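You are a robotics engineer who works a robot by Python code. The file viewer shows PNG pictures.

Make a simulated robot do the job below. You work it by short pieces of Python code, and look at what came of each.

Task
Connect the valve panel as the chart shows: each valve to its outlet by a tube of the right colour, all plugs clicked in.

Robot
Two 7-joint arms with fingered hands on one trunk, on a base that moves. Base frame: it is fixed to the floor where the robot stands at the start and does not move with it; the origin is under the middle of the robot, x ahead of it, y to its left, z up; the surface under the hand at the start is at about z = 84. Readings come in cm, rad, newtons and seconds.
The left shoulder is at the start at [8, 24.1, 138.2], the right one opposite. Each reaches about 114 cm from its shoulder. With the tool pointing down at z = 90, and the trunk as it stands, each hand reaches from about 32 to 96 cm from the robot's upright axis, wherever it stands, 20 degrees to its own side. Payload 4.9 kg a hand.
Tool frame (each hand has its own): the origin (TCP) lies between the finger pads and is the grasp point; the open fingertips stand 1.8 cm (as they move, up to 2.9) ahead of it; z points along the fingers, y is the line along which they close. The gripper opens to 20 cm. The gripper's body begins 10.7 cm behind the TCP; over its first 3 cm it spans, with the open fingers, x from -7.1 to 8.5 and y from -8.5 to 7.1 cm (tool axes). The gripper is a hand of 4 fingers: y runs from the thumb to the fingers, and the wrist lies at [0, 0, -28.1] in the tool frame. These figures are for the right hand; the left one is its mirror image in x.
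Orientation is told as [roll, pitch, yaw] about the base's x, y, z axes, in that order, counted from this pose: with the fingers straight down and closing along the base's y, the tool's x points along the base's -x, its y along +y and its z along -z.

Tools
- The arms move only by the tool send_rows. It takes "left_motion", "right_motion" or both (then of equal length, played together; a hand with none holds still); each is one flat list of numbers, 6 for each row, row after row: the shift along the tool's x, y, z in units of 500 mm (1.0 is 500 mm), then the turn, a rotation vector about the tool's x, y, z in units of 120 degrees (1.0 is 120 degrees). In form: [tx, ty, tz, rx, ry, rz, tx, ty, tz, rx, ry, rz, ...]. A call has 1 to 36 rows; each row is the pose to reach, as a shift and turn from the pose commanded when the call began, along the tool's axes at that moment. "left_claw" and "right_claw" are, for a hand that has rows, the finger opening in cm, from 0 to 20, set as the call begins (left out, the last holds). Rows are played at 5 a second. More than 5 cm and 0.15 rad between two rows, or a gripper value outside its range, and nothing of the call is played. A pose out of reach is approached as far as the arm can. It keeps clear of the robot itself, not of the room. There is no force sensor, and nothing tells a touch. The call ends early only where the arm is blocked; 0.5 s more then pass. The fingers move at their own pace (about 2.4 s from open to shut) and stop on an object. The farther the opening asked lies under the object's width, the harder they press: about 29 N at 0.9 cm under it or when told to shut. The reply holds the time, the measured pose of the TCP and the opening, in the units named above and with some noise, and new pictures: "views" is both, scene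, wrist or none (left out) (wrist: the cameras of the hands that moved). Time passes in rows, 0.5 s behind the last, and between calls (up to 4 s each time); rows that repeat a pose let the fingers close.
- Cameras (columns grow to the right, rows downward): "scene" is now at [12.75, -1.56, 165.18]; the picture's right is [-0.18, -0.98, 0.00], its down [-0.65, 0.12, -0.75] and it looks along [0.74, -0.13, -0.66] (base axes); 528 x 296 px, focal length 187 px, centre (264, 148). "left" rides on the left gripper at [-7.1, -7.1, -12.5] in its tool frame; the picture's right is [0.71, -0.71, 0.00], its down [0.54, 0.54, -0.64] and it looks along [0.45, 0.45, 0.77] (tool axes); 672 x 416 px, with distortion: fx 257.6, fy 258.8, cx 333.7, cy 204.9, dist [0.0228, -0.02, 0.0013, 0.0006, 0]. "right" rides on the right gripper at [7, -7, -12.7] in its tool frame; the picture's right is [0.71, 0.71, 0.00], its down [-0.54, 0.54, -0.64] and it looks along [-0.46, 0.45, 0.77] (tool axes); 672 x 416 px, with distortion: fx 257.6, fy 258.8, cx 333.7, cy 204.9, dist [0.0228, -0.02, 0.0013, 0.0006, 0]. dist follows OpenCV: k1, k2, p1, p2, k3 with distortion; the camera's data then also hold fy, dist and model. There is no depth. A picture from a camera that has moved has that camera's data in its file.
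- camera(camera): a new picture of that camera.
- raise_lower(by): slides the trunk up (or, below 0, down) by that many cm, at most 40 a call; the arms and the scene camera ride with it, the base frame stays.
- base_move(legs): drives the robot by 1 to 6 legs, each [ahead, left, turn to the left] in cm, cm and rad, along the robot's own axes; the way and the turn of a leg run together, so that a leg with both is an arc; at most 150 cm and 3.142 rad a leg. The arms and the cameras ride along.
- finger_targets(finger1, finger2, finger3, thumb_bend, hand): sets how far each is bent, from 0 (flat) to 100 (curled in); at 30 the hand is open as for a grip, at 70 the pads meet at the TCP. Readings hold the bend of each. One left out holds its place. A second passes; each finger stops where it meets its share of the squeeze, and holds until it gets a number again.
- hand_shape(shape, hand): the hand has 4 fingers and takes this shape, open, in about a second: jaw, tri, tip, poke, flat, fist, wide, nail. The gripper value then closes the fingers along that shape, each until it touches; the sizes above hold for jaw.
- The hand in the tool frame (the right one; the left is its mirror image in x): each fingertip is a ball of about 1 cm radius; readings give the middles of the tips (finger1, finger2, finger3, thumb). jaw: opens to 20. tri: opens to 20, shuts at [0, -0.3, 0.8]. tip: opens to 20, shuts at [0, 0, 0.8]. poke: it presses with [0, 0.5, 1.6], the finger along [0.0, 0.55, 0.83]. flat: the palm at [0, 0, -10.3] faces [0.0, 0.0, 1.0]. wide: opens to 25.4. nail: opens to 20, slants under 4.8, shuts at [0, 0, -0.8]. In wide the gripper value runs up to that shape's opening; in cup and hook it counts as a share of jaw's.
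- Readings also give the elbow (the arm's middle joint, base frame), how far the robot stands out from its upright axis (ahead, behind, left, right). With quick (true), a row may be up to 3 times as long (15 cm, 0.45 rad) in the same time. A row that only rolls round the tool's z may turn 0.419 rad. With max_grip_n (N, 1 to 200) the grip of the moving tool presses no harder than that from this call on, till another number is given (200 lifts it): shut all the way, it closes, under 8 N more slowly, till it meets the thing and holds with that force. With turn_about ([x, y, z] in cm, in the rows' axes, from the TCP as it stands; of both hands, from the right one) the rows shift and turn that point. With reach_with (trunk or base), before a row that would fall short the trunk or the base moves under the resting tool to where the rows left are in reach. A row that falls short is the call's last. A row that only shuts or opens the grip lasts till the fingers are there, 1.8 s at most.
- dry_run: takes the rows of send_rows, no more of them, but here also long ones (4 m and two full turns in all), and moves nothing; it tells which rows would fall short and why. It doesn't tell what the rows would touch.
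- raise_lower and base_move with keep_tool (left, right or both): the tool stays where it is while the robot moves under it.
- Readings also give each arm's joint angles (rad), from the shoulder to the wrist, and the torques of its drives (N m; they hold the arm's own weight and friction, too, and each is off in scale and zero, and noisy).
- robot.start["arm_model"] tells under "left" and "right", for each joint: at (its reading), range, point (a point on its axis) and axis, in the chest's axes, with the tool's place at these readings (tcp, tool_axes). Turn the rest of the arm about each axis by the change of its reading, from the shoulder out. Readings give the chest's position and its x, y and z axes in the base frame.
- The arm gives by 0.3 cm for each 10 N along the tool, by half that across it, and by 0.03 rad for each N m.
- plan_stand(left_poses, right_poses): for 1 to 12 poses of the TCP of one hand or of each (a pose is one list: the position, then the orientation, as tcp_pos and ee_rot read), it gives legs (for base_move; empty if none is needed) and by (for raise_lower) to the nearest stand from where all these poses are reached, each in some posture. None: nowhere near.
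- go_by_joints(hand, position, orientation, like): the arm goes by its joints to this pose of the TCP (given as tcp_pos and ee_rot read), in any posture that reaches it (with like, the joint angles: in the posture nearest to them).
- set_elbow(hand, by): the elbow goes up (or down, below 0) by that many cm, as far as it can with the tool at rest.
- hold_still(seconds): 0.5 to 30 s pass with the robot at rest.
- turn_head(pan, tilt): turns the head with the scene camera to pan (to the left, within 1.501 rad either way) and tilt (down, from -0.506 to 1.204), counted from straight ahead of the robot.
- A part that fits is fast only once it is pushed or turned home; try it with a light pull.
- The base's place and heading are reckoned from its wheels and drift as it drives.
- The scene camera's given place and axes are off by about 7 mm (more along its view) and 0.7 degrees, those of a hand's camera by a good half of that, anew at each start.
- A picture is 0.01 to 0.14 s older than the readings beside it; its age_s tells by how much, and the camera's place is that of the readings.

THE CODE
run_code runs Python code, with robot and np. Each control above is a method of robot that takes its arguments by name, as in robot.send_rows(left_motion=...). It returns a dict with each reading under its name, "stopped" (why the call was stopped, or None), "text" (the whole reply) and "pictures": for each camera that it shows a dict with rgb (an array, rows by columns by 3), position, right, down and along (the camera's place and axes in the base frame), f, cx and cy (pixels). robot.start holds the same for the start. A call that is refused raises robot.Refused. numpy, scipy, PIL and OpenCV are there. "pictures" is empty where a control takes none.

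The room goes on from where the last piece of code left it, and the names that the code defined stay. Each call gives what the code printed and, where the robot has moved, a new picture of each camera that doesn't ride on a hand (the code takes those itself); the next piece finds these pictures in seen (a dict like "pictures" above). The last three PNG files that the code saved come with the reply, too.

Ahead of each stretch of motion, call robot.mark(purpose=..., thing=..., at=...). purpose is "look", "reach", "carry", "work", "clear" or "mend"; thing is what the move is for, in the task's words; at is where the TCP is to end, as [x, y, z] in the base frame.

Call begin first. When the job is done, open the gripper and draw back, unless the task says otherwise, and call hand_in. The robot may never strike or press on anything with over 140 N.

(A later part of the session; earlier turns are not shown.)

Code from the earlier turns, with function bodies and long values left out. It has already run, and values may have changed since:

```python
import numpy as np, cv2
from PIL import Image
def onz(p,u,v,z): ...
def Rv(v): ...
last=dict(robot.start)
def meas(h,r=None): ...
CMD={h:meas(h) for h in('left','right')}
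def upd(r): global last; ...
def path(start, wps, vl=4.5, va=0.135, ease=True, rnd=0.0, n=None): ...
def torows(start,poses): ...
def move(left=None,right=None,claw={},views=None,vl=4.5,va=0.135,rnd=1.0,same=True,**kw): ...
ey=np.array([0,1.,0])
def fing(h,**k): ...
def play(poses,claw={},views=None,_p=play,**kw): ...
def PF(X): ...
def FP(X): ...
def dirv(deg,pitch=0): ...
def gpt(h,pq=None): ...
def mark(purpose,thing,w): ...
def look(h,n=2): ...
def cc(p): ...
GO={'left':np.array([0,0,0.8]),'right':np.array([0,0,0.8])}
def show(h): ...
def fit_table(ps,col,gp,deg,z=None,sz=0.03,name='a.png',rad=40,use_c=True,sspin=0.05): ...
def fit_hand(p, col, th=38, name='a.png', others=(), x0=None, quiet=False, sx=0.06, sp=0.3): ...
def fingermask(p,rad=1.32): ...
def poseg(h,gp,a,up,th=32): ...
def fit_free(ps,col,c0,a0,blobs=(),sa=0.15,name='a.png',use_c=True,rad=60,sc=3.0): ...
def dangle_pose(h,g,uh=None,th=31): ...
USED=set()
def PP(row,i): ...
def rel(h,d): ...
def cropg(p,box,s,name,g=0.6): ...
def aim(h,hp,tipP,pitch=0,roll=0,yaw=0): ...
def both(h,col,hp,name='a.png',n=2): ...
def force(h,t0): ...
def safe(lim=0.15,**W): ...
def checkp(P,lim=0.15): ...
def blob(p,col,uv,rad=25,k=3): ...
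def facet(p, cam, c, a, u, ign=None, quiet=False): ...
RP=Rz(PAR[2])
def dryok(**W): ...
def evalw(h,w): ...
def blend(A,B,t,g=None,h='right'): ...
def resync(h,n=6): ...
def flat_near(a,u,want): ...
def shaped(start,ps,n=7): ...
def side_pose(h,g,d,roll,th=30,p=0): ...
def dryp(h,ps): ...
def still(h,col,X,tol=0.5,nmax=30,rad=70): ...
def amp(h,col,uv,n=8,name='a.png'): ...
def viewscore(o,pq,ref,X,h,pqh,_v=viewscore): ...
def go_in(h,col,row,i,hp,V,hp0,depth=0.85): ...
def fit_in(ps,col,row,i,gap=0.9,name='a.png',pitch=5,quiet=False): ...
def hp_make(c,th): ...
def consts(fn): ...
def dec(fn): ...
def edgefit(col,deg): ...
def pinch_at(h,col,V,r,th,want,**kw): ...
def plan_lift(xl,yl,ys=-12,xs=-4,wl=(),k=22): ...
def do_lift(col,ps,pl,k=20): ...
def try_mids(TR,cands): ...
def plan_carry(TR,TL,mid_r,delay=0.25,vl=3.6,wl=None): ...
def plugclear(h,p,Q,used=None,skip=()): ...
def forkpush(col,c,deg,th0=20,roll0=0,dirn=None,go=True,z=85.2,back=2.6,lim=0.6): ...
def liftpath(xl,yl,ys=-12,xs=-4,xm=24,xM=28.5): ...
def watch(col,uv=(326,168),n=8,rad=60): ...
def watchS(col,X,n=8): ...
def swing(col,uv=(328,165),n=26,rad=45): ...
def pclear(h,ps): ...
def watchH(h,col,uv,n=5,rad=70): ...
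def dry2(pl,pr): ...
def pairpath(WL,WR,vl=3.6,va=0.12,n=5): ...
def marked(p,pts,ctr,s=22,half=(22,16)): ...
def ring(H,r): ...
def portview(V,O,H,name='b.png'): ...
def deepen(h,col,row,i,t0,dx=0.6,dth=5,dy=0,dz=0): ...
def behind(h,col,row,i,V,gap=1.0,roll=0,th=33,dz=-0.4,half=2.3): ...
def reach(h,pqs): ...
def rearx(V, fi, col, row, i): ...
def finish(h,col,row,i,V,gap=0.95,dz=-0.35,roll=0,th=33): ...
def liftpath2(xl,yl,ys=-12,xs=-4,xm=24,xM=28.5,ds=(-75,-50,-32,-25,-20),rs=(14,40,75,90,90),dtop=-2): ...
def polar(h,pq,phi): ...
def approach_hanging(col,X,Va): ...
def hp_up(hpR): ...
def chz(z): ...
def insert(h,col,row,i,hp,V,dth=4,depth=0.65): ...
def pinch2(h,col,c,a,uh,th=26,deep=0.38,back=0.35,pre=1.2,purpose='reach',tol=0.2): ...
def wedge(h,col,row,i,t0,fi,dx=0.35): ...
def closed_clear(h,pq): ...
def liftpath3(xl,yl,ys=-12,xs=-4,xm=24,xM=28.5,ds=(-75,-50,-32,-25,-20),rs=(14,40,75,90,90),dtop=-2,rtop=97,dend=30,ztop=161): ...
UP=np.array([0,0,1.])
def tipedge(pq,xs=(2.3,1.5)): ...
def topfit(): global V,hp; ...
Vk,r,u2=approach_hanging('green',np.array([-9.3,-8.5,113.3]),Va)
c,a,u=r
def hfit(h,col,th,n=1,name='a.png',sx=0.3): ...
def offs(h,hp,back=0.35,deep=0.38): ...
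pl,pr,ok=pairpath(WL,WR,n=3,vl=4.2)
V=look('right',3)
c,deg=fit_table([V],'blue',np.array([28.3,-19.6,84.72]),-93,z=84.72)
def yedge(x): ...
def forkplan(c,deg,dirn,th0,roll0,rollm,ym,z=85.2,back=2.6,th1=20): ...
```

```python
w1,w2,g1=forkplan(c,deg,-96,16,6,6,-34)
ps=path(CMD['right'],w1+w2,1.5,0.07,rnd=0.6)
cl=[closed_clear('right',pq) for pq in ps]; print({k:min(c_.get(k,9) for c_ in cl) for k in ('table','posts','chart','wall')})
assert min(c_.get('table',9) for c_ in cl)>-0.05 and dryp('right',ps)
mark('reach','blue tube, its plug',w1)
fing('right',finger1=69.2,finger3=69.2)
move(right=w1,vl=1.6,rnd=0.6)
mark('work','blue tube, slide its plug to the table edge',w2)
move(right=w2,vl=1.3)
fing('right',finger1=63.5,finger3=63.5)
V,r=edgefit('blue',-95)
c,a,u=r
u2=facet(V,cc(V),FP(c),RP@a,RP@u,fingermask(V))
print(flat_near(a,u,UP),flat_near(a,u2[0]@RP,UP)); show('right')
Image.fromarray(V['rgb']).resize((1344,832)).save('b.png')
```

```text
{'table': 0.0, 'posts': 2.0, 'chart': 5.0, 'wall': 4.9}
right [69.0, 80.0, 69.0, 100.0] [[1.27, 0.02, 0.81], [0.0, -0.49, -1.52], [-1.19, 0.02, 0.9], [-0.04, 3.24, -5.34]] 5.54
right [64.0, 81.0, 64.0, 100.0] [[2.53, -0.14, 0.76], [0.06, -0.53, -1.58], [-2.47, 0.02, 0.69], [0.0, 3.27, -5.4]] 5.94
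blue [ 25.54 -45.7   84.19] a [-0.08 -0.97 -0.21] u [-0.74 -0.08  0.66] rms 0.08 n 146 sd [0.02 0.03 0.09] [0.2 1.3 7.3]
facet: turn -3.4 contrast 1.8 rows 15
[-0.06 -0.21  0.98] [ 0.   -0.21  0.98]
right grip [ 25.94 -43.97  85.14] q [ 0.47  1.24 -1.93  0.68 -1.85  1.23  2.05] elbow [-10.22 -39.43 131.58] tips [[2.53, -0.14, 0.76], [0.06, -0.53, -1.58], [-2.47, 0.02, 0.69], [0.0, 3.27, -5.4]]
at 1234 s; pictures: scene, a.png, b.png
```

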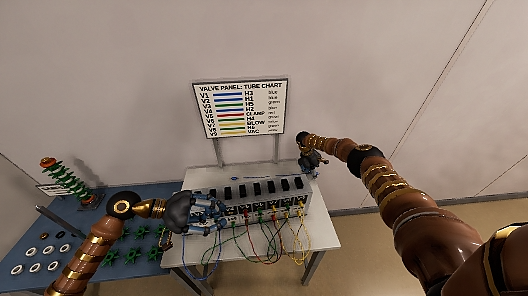

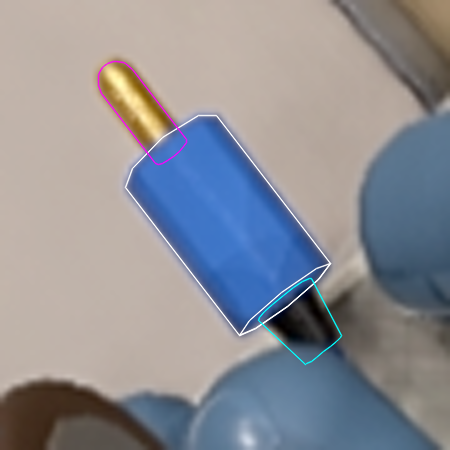

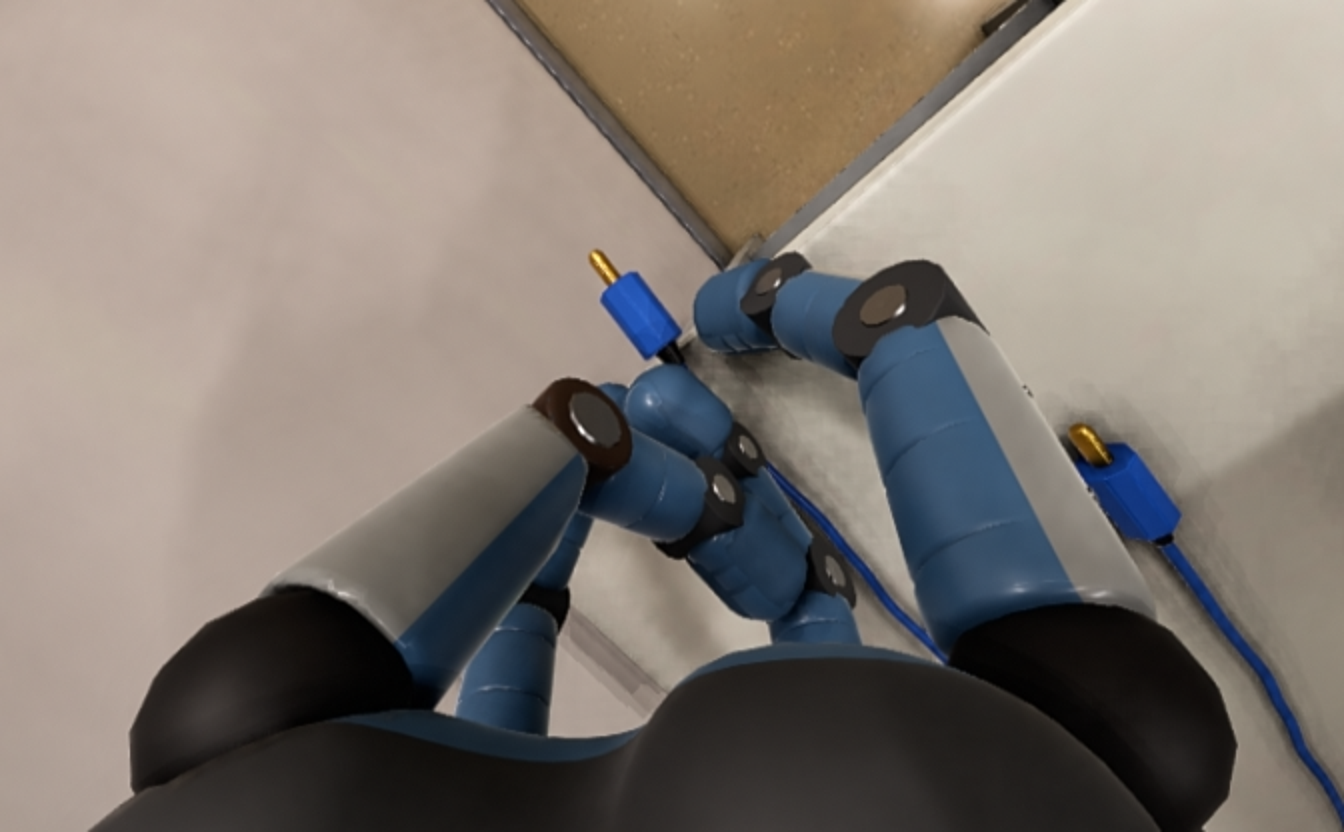

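```python
def pinch3(h,col,c,a,uh,th=26,deep=0.38,back=0.35,pre=1.2,purpose='reach',tol=0.27):
    a=np.array(a,float); a/=np.linalg.norm(a); uh=np.array(uh,float); uh-=a*(uh@a); uh/=np.linalg.norm(uh)
    g=np.array(c)-a*back
    w=[poseg(h,g+uh*pre,a,uh,th),poseg(h,g-uh*deep,a,uh,th)]
    d=CMD[h][0]-meas(h)[0]; d=d if np.linalg.norm(d)<0.5 else d*0
    w=[(p+0.6*d,Q) for p,Q in w]
    safe(**{h:w}); assert dryok(**{h:w})
    mark(purpose,col+' tube, its plug',w)
    move(**{h:w},vl=1.4,max_grip_n=15)
    for it in range(3):
        hp,V0=hfit(h,col,th,n=2); e,u0=offs(h,hp,back,deep); tr=np.degrees(np.arcsin(hp['a'][2]))
        if abs(e[0])<0.5 and abs(e@hp['a'])<0.3 and -tol<e@u0<0.35 and tr<32: break
        assert np.linalg.norm(e)<1.5 and it<2,'no good pinch pose'
        p,Q=CMD[h]; gp=p+Q@(GO[h]+0.8*e)
        Q2=Q@Rv(np.array([-np.radians(tr-th),0,0])) if tr>=30 else Q
        move(**{h:[(gp-Q2@GO[h],Q2)]},vl=1.0,va=0.08)
    fing(h,finger1=70,finger3=70)
    for k in range(3):
        T=np.array(last[h+'_fingertips']); s=np.linalg.norm(T[0]-T[2])
        if s<3.28: break
        upd(robot.hold_still(seconds=0.5))
    print('spacing',round(s,2),T[0],T[2])
    return fit_hand(look(h,1),col,th,name='b.png',sp=0.05)
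S=seen['scene']; b=blob(S,'blue',(233,178),6,2); print(b)
XF=PF(onz(S,b[0],b[1],84.8)); print(XF)
print(tipedge(poseg('right',c-a*0.18-np.array([0.02,-0.21,0.98])*0.33,a,(0.02,-0.21,0.98),27),xs=(2.5,1.5)))
hpR=pinch3('right','blue',c,a,(0.02,-0.21,0.98),th=27,deep=0.33,back=0.18,pre=1.2)
```

```text
None
Traceback (most recent call last):
  File "code376", line 25, in <module>
    XF=PF(onz(S,b[0],b[1],84.8)); print(XF)
                ~^^^
TypeError: 'NoneType' object is not subscriptable
at 1234 s; pictures: none, as the robot has not moved
```

```python
cropg(S,(200,160,300,200),10,'c.png',g=0.9)
print(PF(onz(S,233.5,178,84.8)))
print(tipedge(poseg('right',c-a*0.18-np.array([0.02,-0.21,0.98])*0.33,a,(0.02,-0.21,0.98),27),xs=(2.5,1.5)))
hpR=pinch3('right','blue',c,a,(0.02,-0.21,0.98),th=27,deep=0.33,back=0.18,pre=1.2)
show('right')
```

```text
[31.38  4.06 84.8 ]
[(np.float64(1.59), np.float64(83.89)), (np.float64(1.64), np.float64(83.71)), (np.float64(1.6), np.float64(83.86)), (np.float64(1.63), np.float64(83.75))]
right 2 rows {'table': 0.4, 'wall': 4.7} unreach [] end [ 30 120]
hands gap 49.0 max grip dist 70.1
right c [-0.17 -0.52  0.65] tip [-0.19 -2.93  1.87] theta 26.7 yaw 0.5 spin 4 pinch behind/above 0.36 -0.35 rms 0.21 n 130 sd [0.08 0.06 0.16] [0.7 1.4]
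offset x,along,up -0.17 0.22 0.04
right [67.0, 81.0, 67.0, 100.0] [[1.68, -0.02, 0.92], [0.06, -0.53, -1.58], [-1.55, -0.01, 0.9], [0.01, 3.32, -5.35]] 5.76
spacing 3.23 [ 1.68 -0.02  0.92] [-1.55 -0.01  0.9 ]
right c [ 0.08 -0.5   0.75] tip [ 0.23 -2.86  2.05] theta 28.7 yaw -3.3 spin 0 pinch behind/above 0.35 -0.37 rms 0.2 n 112 sd [0.05 0.04 0.1 ] [0.7 1.3]
right grip [ 25.56 -45.44  83.86] q [ 0.47  1.21 -1.88  0.56 -1.77  1.21  1.88] elbow [-10.38 -39.21 130.25] tips [[1.68, -0.02, 0.92], [0.06, -0.53, -1.58], [-1.55, -0.01, 0.9], [0.01, 3.32, -5.35]]
at 1238 s; pictures: scene, c.png, b.png
```

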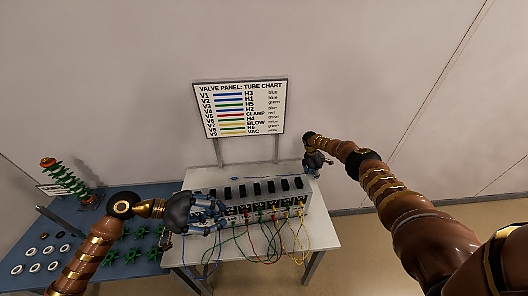

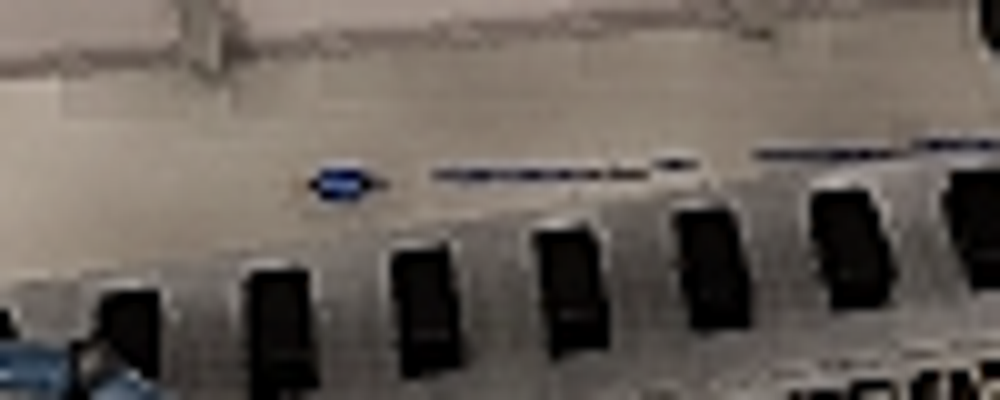

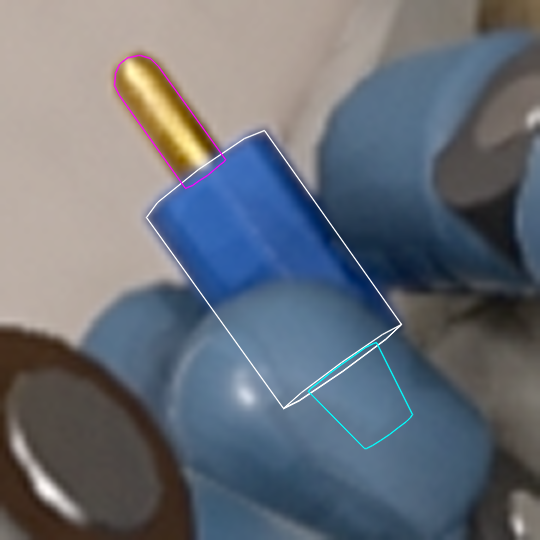

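```python
def liftpath4(xl,yl,ys=3,xs=-3.8,xm=24,xM=28.5,ds=(-85,-62,-40,-30,-22),rs=(14,45,82,94,97),rtop=96,dy=(38,24.5,14,9),dtop=-2):
    g=gpt('right',CMD['right'])
    x1=min(max(g[0]+1.5,xm),xM); x2=min(max(xl+3,xm),xM)
    G=[g+np.array([0.3*(x1-g[0]),2.0,7]),(x1,yl-dy[0],106),(0.5*(x1+x2),yl-dy[1],121),(x2,yl-dy[2],130),(x2,yl-dy[3],137)]
    w=[side_pose('right',G[k],ds[k],rs[k],(24,30,30,30,30)[k]) for k in range(5)]
    p1=path(CMD['right'],w,2.8,0.11,rnd=1.5,ease=False)
    w2=[side_pose('right',(min(max(xl,xm-2),26),0.5*(yl-dy[3]+ys),161.5),dtop,rtop),side_pose('right',(10,ys,162.5),0.5*(dtop+30),rtop),side_pose('right',(xs,ys,161),30,rtop)]
    p2=path(w[-1],w2,3.6,0.12,rnd=1.0,ease=False)
    return shaped(CMD['right'],p1+p2)
ps=liftpath4(31,3.8,ys=3)
ok=checkp({'right':ps},0.8); print(len(ps),ok,dryp('right',ps),reach('right',ps[:36]))
for k in range(0,len(ps),3): g=gpt('right',ps[k]); print(k,g.round(1),np.linalg.norm(g-[31,3.8,84.8]).round(1))
```

```text
right 47 rows {'panel': 3.5, 'valves': 4.3, 'table': 0.4, 'wall': 4.8} unreach []
hands gap 29.5 max grip dist 69.6
right hand would fall short: row 8, 9, 10 (row 8: joint 5, 7 at its end (1 is at the shoulder); short by 3.4 cm and 0.157 rad; another posture of the arm reaches the last pose; with reach_with the robot looks for a place from which the rows are in reach)
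right fingertips at the last pose, as now bent (base frame): [[78.3, 25.4, 159.5], [76.8, 23.2, 160.9], [78.2, 25.1, 162.7], [71.5, 23.5, 160.7]]
47 True False False
0 [ 25.5 -45.2  84.2] 49.3
3 [ 25.7 -44.3  87. ] 48.4
6 [ 26.1 -41.8  92.7] 46.5
9 [ 26.6 -38.   99.6] 44.5
12 [ 27.  -33.2 106.5] 43.1
15 [ 27.4 -27.9 112.9] 42.5
18 [ 27.7 -22.2 119. ] 43.1
21 [ 28.1 -16.2 124.8] 44.8
24 [ 28.4 -10.4 130.7] 48.1
27 [ 28.2  -6.1 138. ] 54.2
30 [ 27.5  -3.5 147.1] 62.8
33 [ 25.3  -1.7 156. ] 71.7
36 [ 19.4   0.4 161.1] 77.2
39 [ 10.    2.2 162. ] 80.0
42 [  1.1   3.  161.5] 82.3
45 [ -3.3   3.  161.1] 83.6
at 1238 s; pictures: scene
```

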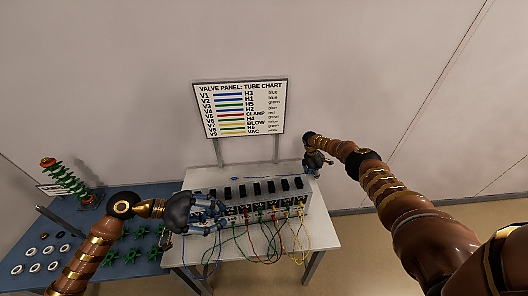

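```python
import io,contextlib
def tryp(ps):
    f=io.StringIO()
    with contextlib.redirect_stdout(f): ok=checkp({'right':ps},0.8)
    t=robot.dry_run(right_motion=torows(CMD['right'],ps[:36]))['text']
    return ok,('fall short' not in t),t[:110] if 'fall short' in t else '',f.getvalue().splitlines()[0]
for ds,rs,dy in [((-85,-62,-40,-30,-22),(14,42,78,92,95),(38,24.5,14,9)),
                 ((-85,-68,-50,-36,-25),(14,42,78,92,95),(38,24.5,14,9)),
                 ((-88,-75,-58,-42,-28),(14,42,78,92,95),(38,24.5,14,9)),
                 ((-85,-62,-40,-30,-22),(14,35,62,80,92),(38,24.5,14,9)),
                 ((-85,-68,-50,-36,-25),(14,35,62,80,92),(38,24.5,14,9)),
                 ((-85,-62,-40,-30,-22),(14,42,78,92,95),(39,27,16,10)),
                 ((-75,-50,-32,-25,-20),(14,42,78,92,95),(38,24.5,14,9))]:
    print(ds,rs,dy,tryp(liftpath4(31,3.8,ys=3,ds=ds,rs=rs,dy=dy)))
```

```text
(-85, -62, -40, -30, -22) (14, 42, 78, 92, 95) (38, 24.5, 14, 9) (np.True_, False, 'right hand would fall short: row 15, 16, 17, 18, 19, 20 (row 15: joint 5 at its end (1 is at the shoulder); sh', "right 47 rows {'panel': 3.8, 'valves': 4.7, 'table': 0.4, 'wall': 4.8} unreach []")
(-85, -68, -50, -36, -25) (14, 42, 78, 92, 95) (38, 24.5, 14, 9) (np.True_, False, 'right hand would fall short: row 15, 16, 17, 18, 19, 20, 21, 22, 23, 24, 25 (row 15: joint 5, 7 at its end (1 ', "right 47 rows {'panel': 4.0, 'valves': 4.7, 'table': 0.4, 'wall': 4.8} unreach []")
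(-88, -75, -58, -42, -28) (14, 42, 78, 92, 95) (38, 24.5, 14, 9) (np.True_, False, 'right hand would fall short: row 15, 16, 17, 18, 19, 20, 21, 22, 23, 24, 25, 26, 27, 28, 29 (row 15: joint 5, ', "right 47 rows {'panel': 4.2, 'valves': 4.8, 'table': 0.3, 'wall': 4.8} unreach []")
(-85, -62, -40, -30, -22) (14, 35, 62, 80, 92) (38, 24.5, 14, 9) (np.True_, True, '', "right 47 rows {'panel': 4.5, 'valves': 5.6, 'table': 0.4, 'wall': 4.8} unreach []")
(-85, -68, -50, -36, -25) (14, 35, 62, 80, 92) (38, 24.5, 14, 9) (np.True_, False, 'right hand would fall short: row 19, 20, 21, 22, 23, 24, 25 (row 19: joint 5 at its end (1 is at the shoulder)', "right 47 rows {'panel': 4.7, 'valves': 5.7, 'table': 0.4, 'wall': 4.8} unreach []")
(-85, -62, -40, -30, -22) (14, 42, 78, 92, 95) (39, 27, 16, 10) (np.True_, False, 'right hand would fall short: row 15, 16 (row 15: joint 5 at its end (1 is at the shoulder); short by 1.7 cm an', "right 47 rows {'panel': 4.0, 'valves': 5.2, 'table': 0.4, 'wall': 4.8} unreach []")
(-75, -50, -32, -25, -20) (14, 42, 78, 92, 95) (38, 24.5, 14, 9) (np.True_, True, '', "right 48 rows {'panel': 3.9, 'valves': 5.6, 'table': 0.3, 'wall': 4.8} unreach []")
at 1238 s; pictures: scene
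```

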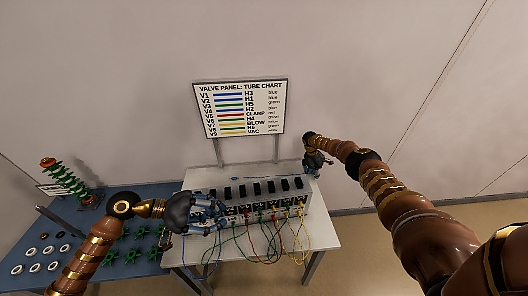

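```python
ps=liftpath4(31,3.8,ys=3,ds=(-75,-50,-32,-25,-20),rs=(14,42,78,92,97),rtop=97)
assert checkp({'right':ps},0.8) and dryp('right',ps) and reach('right',ps[:36])
mark('carry','blue tube',ps)
fing('left',finger1=62.5,finger3=62.5)
k=len(ps)-36
play({'right':ps[:k]},max_grip_n=15)
T=np.array(last['right_fingertips']); print(T[0],T[2]); assert 2.5<np.linalg.norm(T[0]-T[2])<3.4
play({'right':ps[k:]},max_grip_n=15)
V=look('right',1); print(V['tips'])
Va=watchH('left','blue',(322,165),n=4,rad=80)
cropg(V,(270,110,430,240),5,'a.png',g=0.7)
Image.fromarray(Va['rgb']).resize((1344,832)).save('c.png')
```

```text
right 48 rows {'panel': 3.9, 'valves': 5.6, 'table': 0.3, 'wall': 4.8} unreach []
hands gap 30.6 max grip dist 69.7
left [62.0, 81.0, 62.0, 100.0] [[-2.99, -0.02, 0.79], [0.06, -0.46, -1.65], [3.06, -0.03, 0.93], [-0.02, 3.18, -5.43]] 6.12
[1.53 0.02 1.12] [-1.57  0.01  1.14]
right off by [-0.16 -0.26  0.16] [-0.  0.  0.]
[[ 1.58 -0.12  1.07]
 [ 0.12 -0.58 -1.62]
 [-1.63  0.1   1.23]
 [ 0.01  3.32 -5.35]]
[[299.0, 152.5], [342.5, 211.5], [306.6, 151.9], [342.4, 173.2]]
at 1253 s; pictures: scene, a.png, c.png
```

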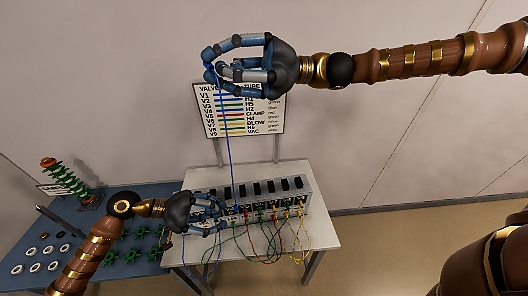

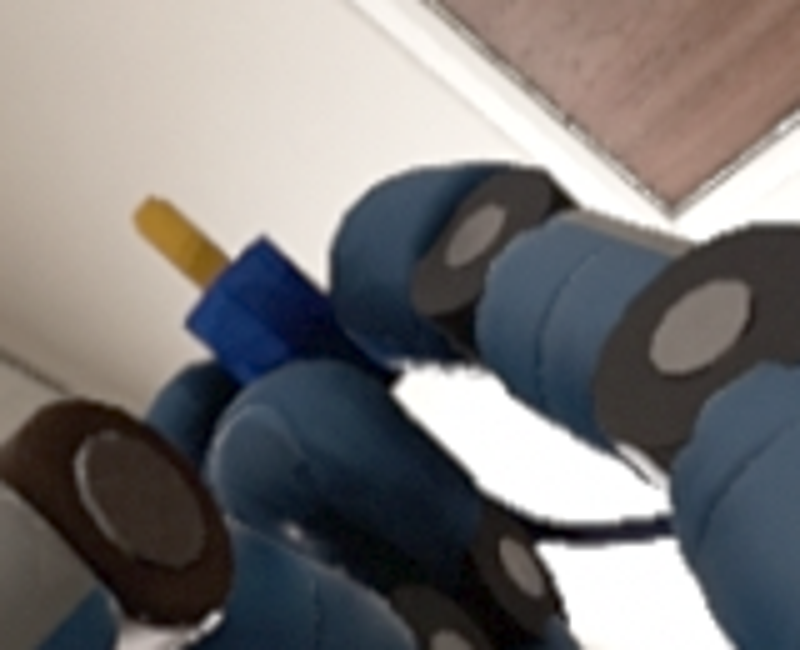

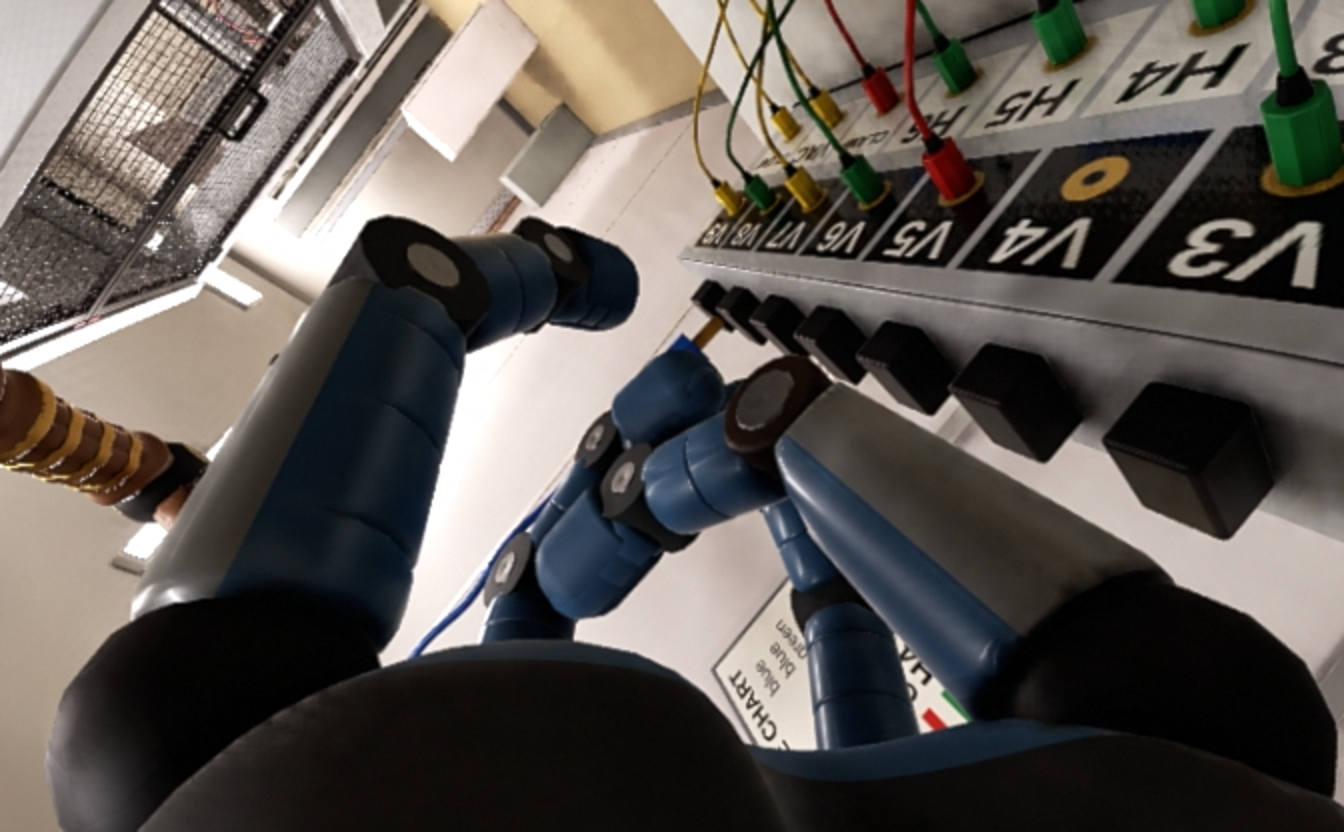

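```python
hpR=fit_hand(V,'blue',14,sp=0.15,x0=[0,-0.4,1.0,np.radians(8),0,0],name='a.png')
upd(robot.hold_still(seconds=6))
Va=watchH('left','blue',(320,163),n=6,rad=35)
cropg(Va,(240,90,420,250),5,'b.png',g=0.7)
```

```text
right c [-0.07 -0.5   1.09] tip [-0.44 -2.94  2.17] theta 23.6 yaw 7.9 spin 3 pinch behind/above 0.42 -0.25 rms 0.23 n 109 sd [0.07 0.04 0.13] [0.8 1.4]
[[317.3, 167.5], [317.3, 167.5], [317.5, 167.6], [317.5, 167.6], [317.7, 167.5], [317.7, 167.7]]
at 1266 s; pictures: scene, a.png, b.png
```

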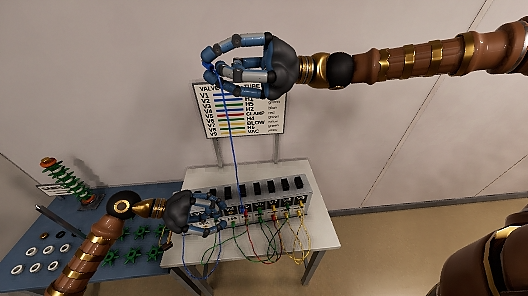

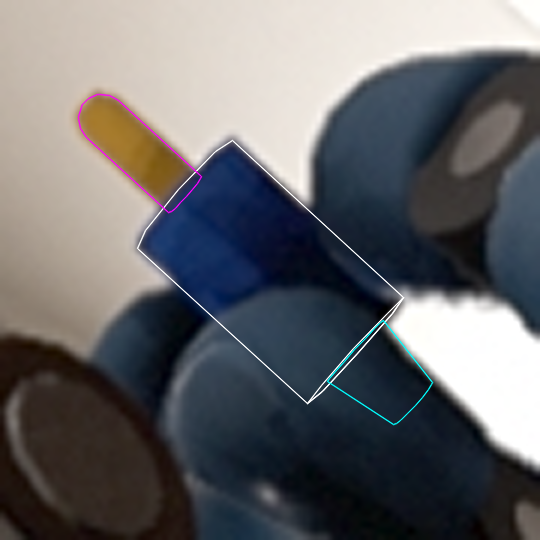

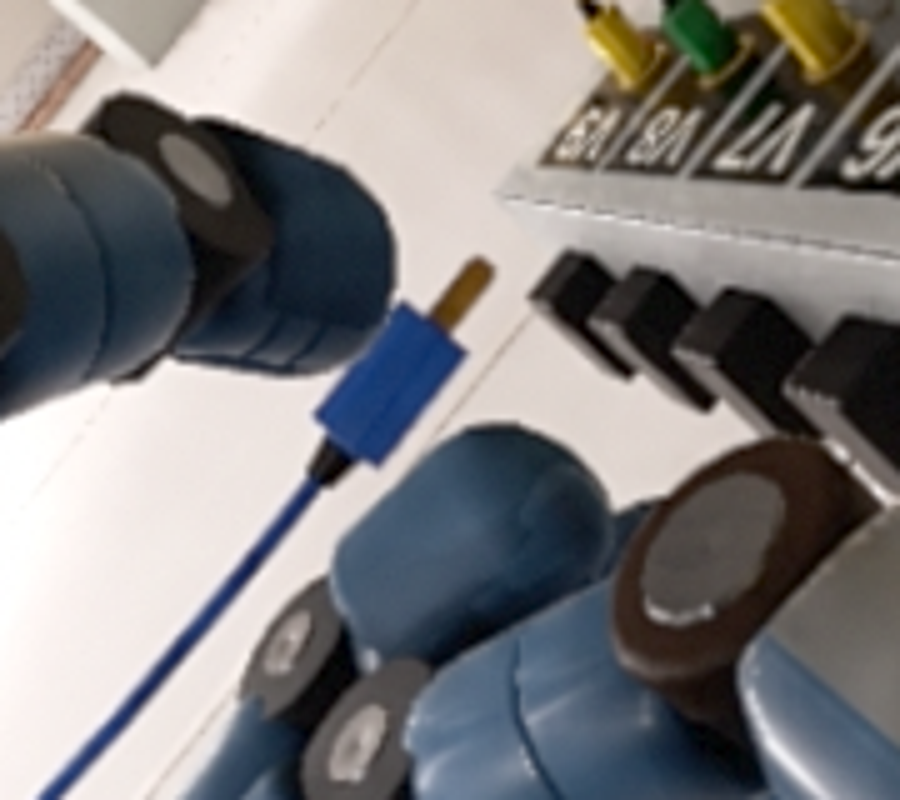

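```python
r=fit_free([Va],'blue',np.array([-9.1,0.9,113.5]),(0,0,-1),sa=0.2,sc=0.6,use_c=True,name=None)
c0=r[0]; assert np.linalg.norm(c0-np.array([-9.1,0.9,113.5]))<2.5
pr=shaped(CMD['right'],path(CMD['right'],[side_pose('right',(-3.8,3,161),30,89)],3.4,0.12,ease=False,n=2))
pl=path(CMD['left'],[dangle_pose('left',c0+np.array([0.2,3.0,0.3]),th=27)],n=len(pr))
assert checkp({'left':pl,'right':pr},0.8) and dry2(pl,pr)
mark('reach','blue tube, its plug',pl)
play({'left':pl,'right':pr},max_grip_n=15)
Vk=watchH('left','blue',(326,164),n=4,rad=28)
r=fit_free([Vk],'blue',c0,r[1],sa=0.2,sc=0.8,use_c=True)
c,a,u=r
u2=facet(Vk,cc(Vk),FP(c),RP@a,RP@u,fingermask(Vk))
print('flats',flat_near(a,u,ey),flat_near(a,u2[0]@RP,ey))
```

```text
blue [ -8.8    0.51 113.48] a [-0.   -0.01 -1.  ] u [-0.35  0.94 -0.01] rms 0.13 n 91 sd [0.14 0.27 0.03] [0.5 3.5 4.5]
left 8 rows {} unreach []
right 8 rows {} unreach []
hands gap 30.8 max grip dist 48.0
right off by [-0.25 -0.28  0.09] [ 0.01 -0.    0.  ]
[[328.1, 166.5], [329.1, 166.9], [329.3, 167.2], [329.9, 167.0]]
blue [ -8.24   0.18 113.59] a [ 0.  0. -1.] u [0.37 0.93 0.  ] rms 0.17 n 123 sd [0.09 0.16 0.03] [0.5 2.2 4.1]
facet: turn -2.4 contrast 2.4 rows 11
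flats [0.37 0.93 0.  ] [0.34 0.94 0.  ]
at 1274 s; pictures: scene, a.png
```

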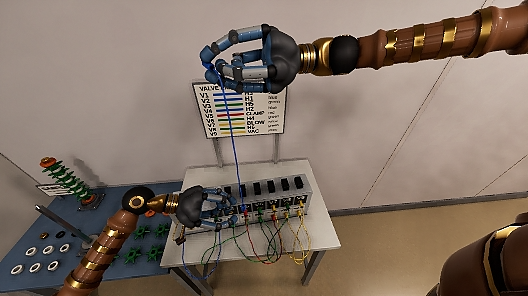

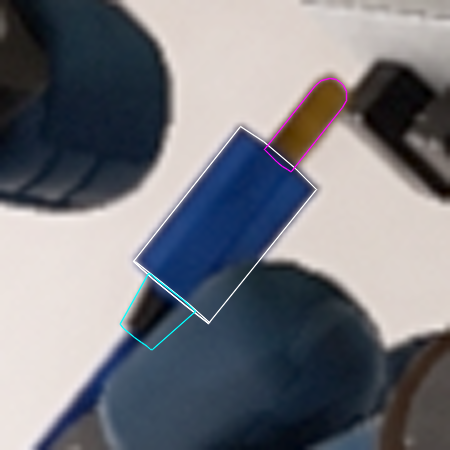

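```python
hpL=pinch3('left','blue',c+[0.1,0,0],a,(0.27,0.96,0),th=26,deep=0.42)
V=look('right',1)
hpR=fit_hand(V,'blue',32,sp=0.15,sx=0.1,x0=list(hpR['c'])+[np.radians(7),0,0],name='c.png'); print(V['tips'])
```

```text
left 4 rows {} unreach [] end [ 30 110]
hands gap 28.7 max grip dist 47.1
left c [ 0.06 -0.65  0.83] tip [ 0.03 -3.1   1.96] theta 24.9 yaw 0.7 spin 12 pinch behind/above 0.55 -0.29 rms 0.15 n 147 sd [0.05 0.03 0.11] [0.6 1.3]
offset x,along,up 0.06 0.25 -0.17
left [67.0, 81.0, 66.0, 100.0] [[-1.66, -0.04, 0.9], [-0.08, -0.43, -1.66], [1.82, 0.0, 0.94], [0.04, 3.3, -5.42]] 5.76
spacing 3.14 [-1.49 -0.03  1.03] [ 1.65 -0.05  1.02]
left c [ 0.15 -0.56  1.12] tip [-0.01 -3.01  2.24] theta 24.4 yaw 3.3 spin -31 pinch behind/above 0.51 -0.06 rms 0.28 n 119 sd [0.09 0.06 0.21] [0.8 1.7]
right c [-0.1  -0.56  1.15] tip [-0.55 -3.02  2.18] theta 22.5 yaw 9.8 spin 0 pinch behind/above 0.51 -0.22 rms 0.22 n 111 sd [0.07 0.05 0.14] [0.8 1.5]
[[ 1.58 -0.12  1.07]
 [ 0.12 -0.58 -1.62]
 [-1.63  0.1   1.23]
 [-0.01  3.29 -5.25]]
at 1286 s; pictures: scene, b.png, c.png
```

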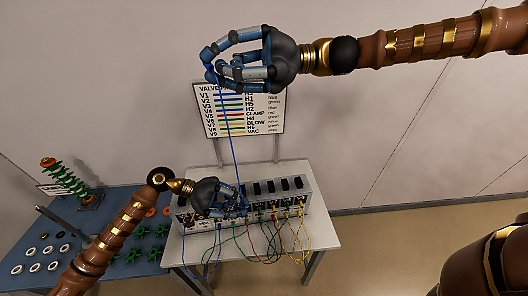

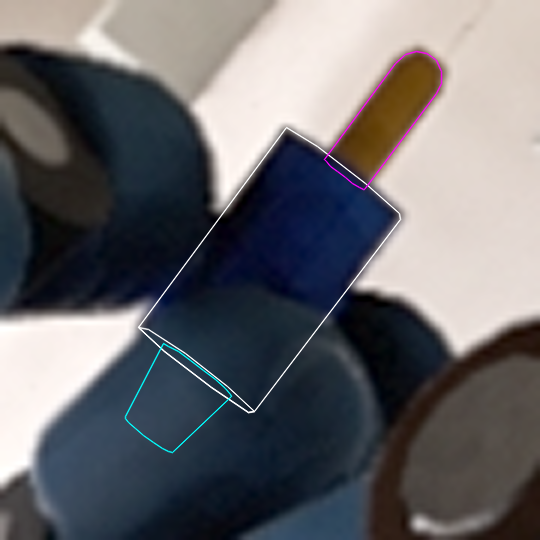

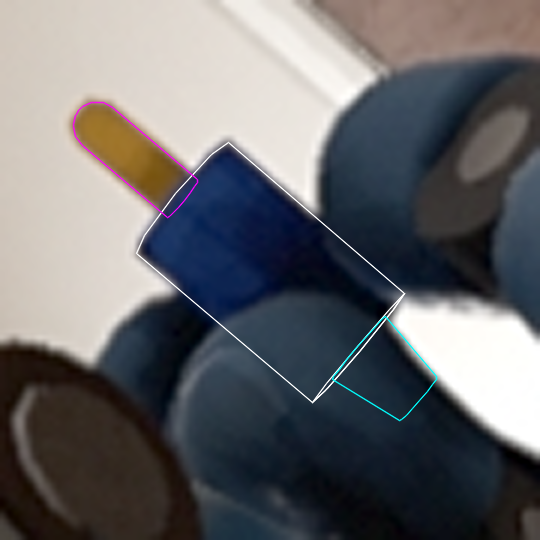

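```python
H=PP(1,3)
hpA,thA=hp_up(hpR)
T=aim('right',hpA,H+[-1.4,0,0],pitch=29-thA)
TL=side_pose('left',(-10.5,H[1]+16.3,98.5),0,28,22)
A=CMD['right'];B=CMD['left']; gT=gpt('right',T)
WR=[blend(A,T,0.2,g=(-5,2,143)),blend(A,T,0.55,g=(-8,3,116)),blend(A,T,0.92,g=gT+[-1.5,-0.3,3.5]),T]
WL=[blend(B,TL,0.2,g=(-10,11,112),h='left'),blend(B,TL,0.65,g=(-11.5,21.5,105.5),h='left'),blend(B,TL,0.95,g=(-11,22.8,99.5),h='left'),TL]
pl,pr,ok=pairpath(WL,WR,n=3)
if ok:
    mark('carry','blue tube to V4',pr)
    play({'left':pl,'right':pr},max_grip_n=15)
    print(last['left_fingertips'],last['right_fingertips'])
    hp,V,O=both('right','blue',hpA); portview(V,O,H)
    print(H); show('right')
```

```text
left 23 rows {} unreach []
right 23 rows {'panel': 3.4, 'valves': 5.6} unreach []
hands gap 4.7 max grip dist 46.3
True True {} {(1, 2): (1.6, 1.3), (1, 4): (2.2, 1.7)}
right off by [-0.32 -0.16  0.07] [0.01 0.   0.  ]
[[-1.52, -0.01, 1.1], [-0.08, -0.59, -1.75], [1.61, 0.0, 1.08], [0.01, 3.19, -5.37]] [[1.56, -0.03, 1.1], [0.12, -0.58, -1.62], [-1.58, -0.09, 1.26], [-0.07, 3.23, -5.42]]
right tip [-1.54  6.28 97.62] yaw -0.5 pitch 8.8 | tool tip [-0.25 -3.08  2.25] theta 19.8 behind 0.52 rms 0.25 [112, 52]
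[ 0.    6.39 97.47]
right grip [-4.82  6.17 97.34] q [ 0.1   1.57 -2.2   2.11 -2.35  1.35  2.34] elbow [ -4.84 -25.1  145.14] tips [[1.56, -0.03, 1.1], [0.12, -0.58, -1.62], [-1.58, -0.09, 1.26], [-0.07, 3.23, -5.42]]
at 1296 s; pictures: scene, a.png, b.png
```

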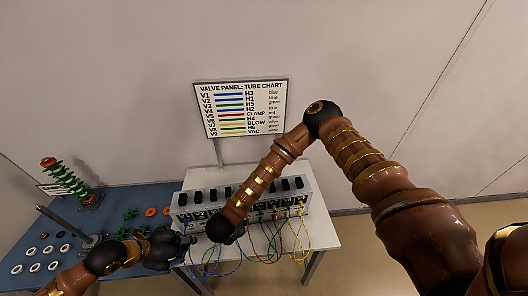

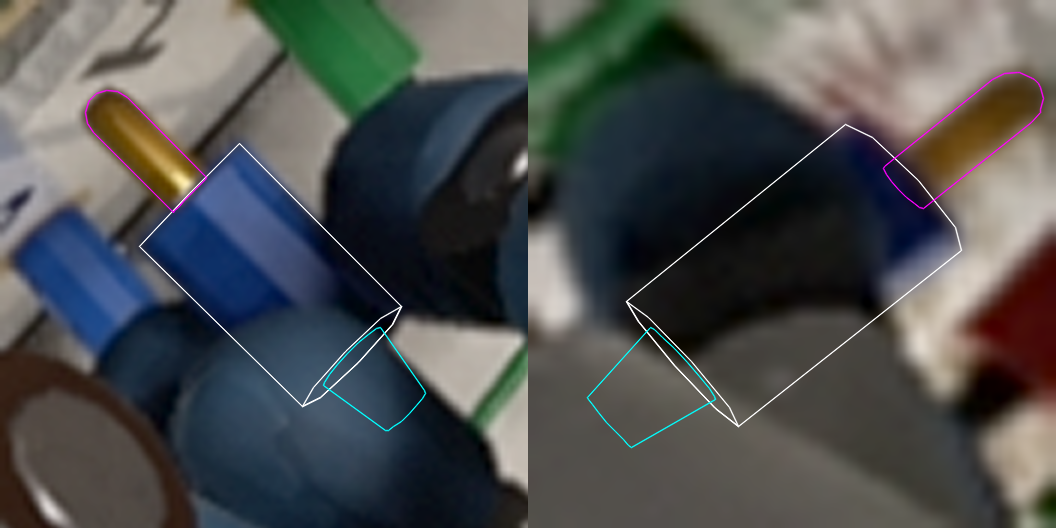

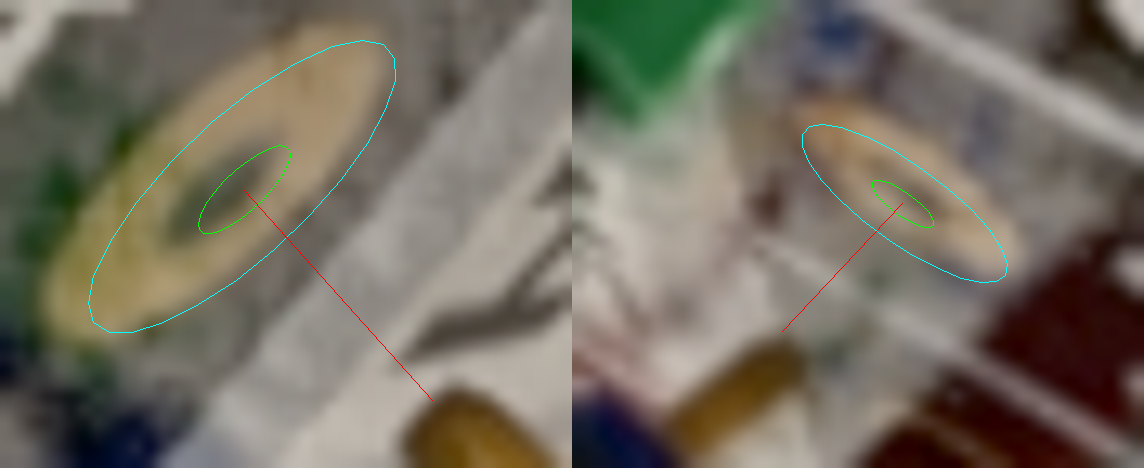

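```python
t0=np.array(last['right_joint torques'])
fi,V,O=go_in('right','blue',1,3,hp,V,hp,depth=0.75)
print(force('right',t0),last['right_fingertips'])
```

```text
right tip [-1.57  6.24 97.69] yaw 0.5 pitch 6.7 | tool tip [-0.22 -3.1   2.18] theta 21.8 behind 0.50 rms 0.21 [110]
right 1 rows {'panel': 1.1, 'valves': 3.3} unreach [] end [ 30 120]
hands gap 5.2 max grip dist 18.3
gap 1.07 yaw -2.7 pitch -1.9 rear [-3.57  6.56 97.59] grip pt [-2.75  6.46 97.77] rms 0.12 [23, 2] shift [0.01 0.   0.01]
[[1.49, 0.11, 1.1], [0.12, -0.58, -1.62], [-1.48, 0.05, 1.1], [0.04, 3.33, -5.32]] [-2.58  6.46 97.88] [-2.43  6.6  97.68]
[ 3.3  0.3 -0.5] [[1.49, 0.11, 1.1], [0.12, -0.58, -1.62], [-1.48, 0.05, 1.1], [0.04, 3.33, -5.32]]
at 1299 s; pictures: scene, a.png, b.png
```

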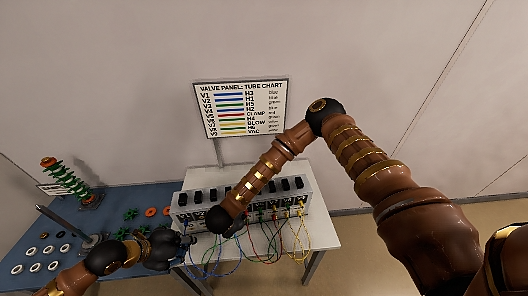

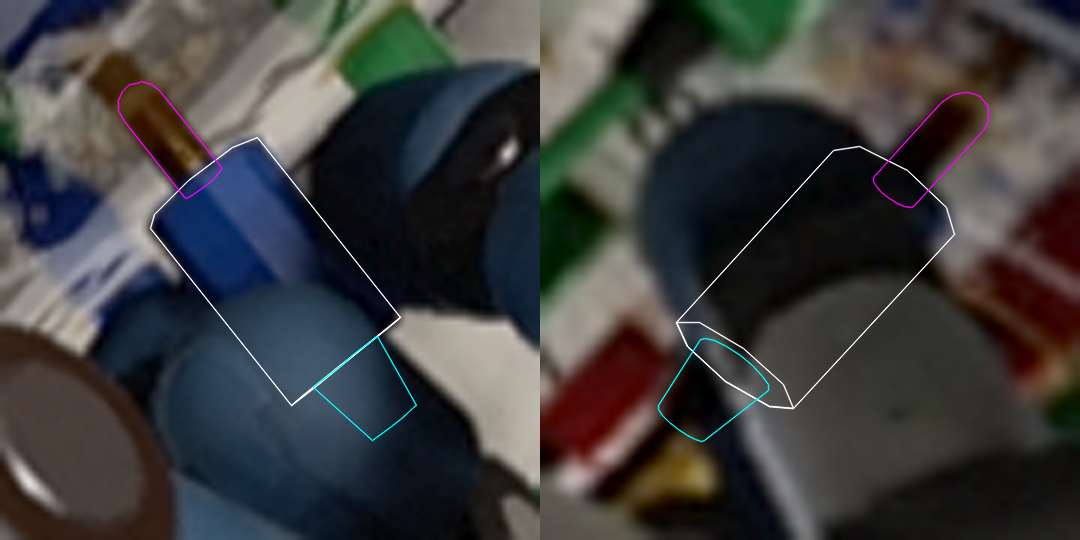

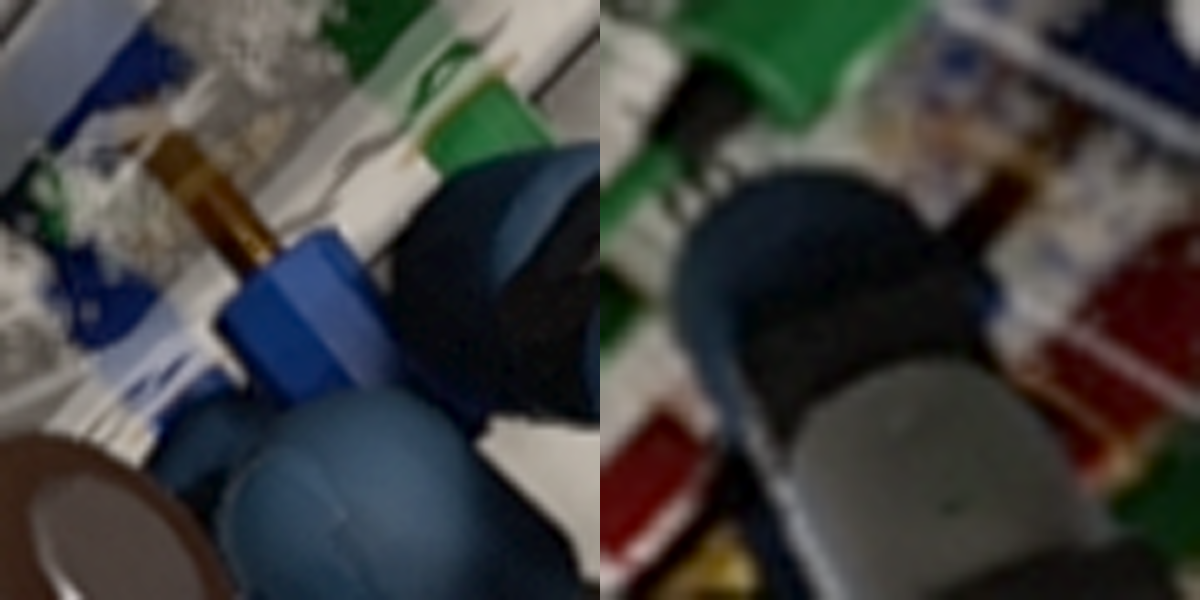

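```python
w=[rel('right',(0.2,-0.1,-0.33))]; safe(0.1,right=w)
mark('work','blue tube, plug in V4',w); move(right=w,vl=0.3,max_grip_n=15)
F=force('right',t0); V=look('right',1);O=look('left',1)
fi=fit_in([V,O],'blue',1,3,gap=1.0,pitch=3); print(F,last['right_fingertips'])
assert fi['gap']<1.1 and F[0]>2.5
fi,V,O=finish('right','blue',1,3,V,gap=1.0,th=31)
print(sorted(USED),last['left_fingertips'])
```

```text
right 1 rows {'panel': 0.9, 'valves': 3.1} unreach [] end [ 30 120]
hands gap 5.2 max grip dist 18.5
gap 1.02 yaw 0.2 pitch 2.9 rear [-3.51  6.39 97.3 ] grip pt [-2.57  6.35 97.47] rms 0.18 [24, 0] shift [ 0.   -0.12 -0.07]
[ 3.2  0.1 -1. ] [[1.49, 0.11, 1.1], [0.12, -0.58, -1.62], [-1.58, 0.19, 1.18], [-0.02, 3.28, -5.42]]
right 1 rows {'panel': 3.2, 'valves': 5.4} unreach [] end [ 30 120]
hands gap 4.9 max grip dist 17.8
right [63.0, 81.0, 62.0, 100.0] [[2.52, 0.0, 1.07], [0.04, -0.58, -1.6], [-2.67, 0.03, 1.25], [-0.02, 3.28, -5.42]] 6.18
gap 1.02 yaw 0.8 pitch 5.0 rear [-3.51  6.33 97.16] grip pt [-4.5   6.24 97.01] rms 0.20 [79, 38] shift [ 0.02  0.03 -0.09]
cover 0.999157726764679
right [70.0, 81.0, 69.0, 100.0] [[0.84, -0.04, 0.67], [0.04, -0.58, -1.6], [-1.04, 0.0, 0.79], [0.02, 3.31, -5.37]] 5.44
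right off by [-0.89  0.67  0.18] [0.01 0.01 0.01]
force [16.1  2.   0.3] [0.84, -0.04, 0.67] [-1.12, -0.03, 0.67]
gap 0.05 yaw -0.4 pitch -0.0 rear [-2.55  6.41 97.47] grip pt [-3.39  6.35 97.66] rms 0.16 [63, 36] shift [-0.02 -0.02 -0.01]
gap 0.01 yaw -0.4 pitch -0.4 rear [-2.51  6.4  97.49] grip pt [-3.98  6.36 97.31] rms 0.22 [67, 39] shift [-0.04  0.08 -0.03]
tips [0.82, -0.62, 0.66] [-1.07, -0.57, 0.68]
rear [-2.4, -2.44, -2.4]
[(0, 2), (0, 3), (0, 4), (0, 5), (0, 6), (0, 7), (0, 8), (1, 0), (1, 2), (1, 3), (1, 4), (1, 5), (1, 6), (1, 7), (1, 8)] [[-1.49, -0.11, 1.07], [0.08, -0.63, -1.61], [1.15, -0.12, 0.92], [0.01, 3.23, -5.32]]
at 1308 s; pictures: scene, c.png, a.png, b.png
```

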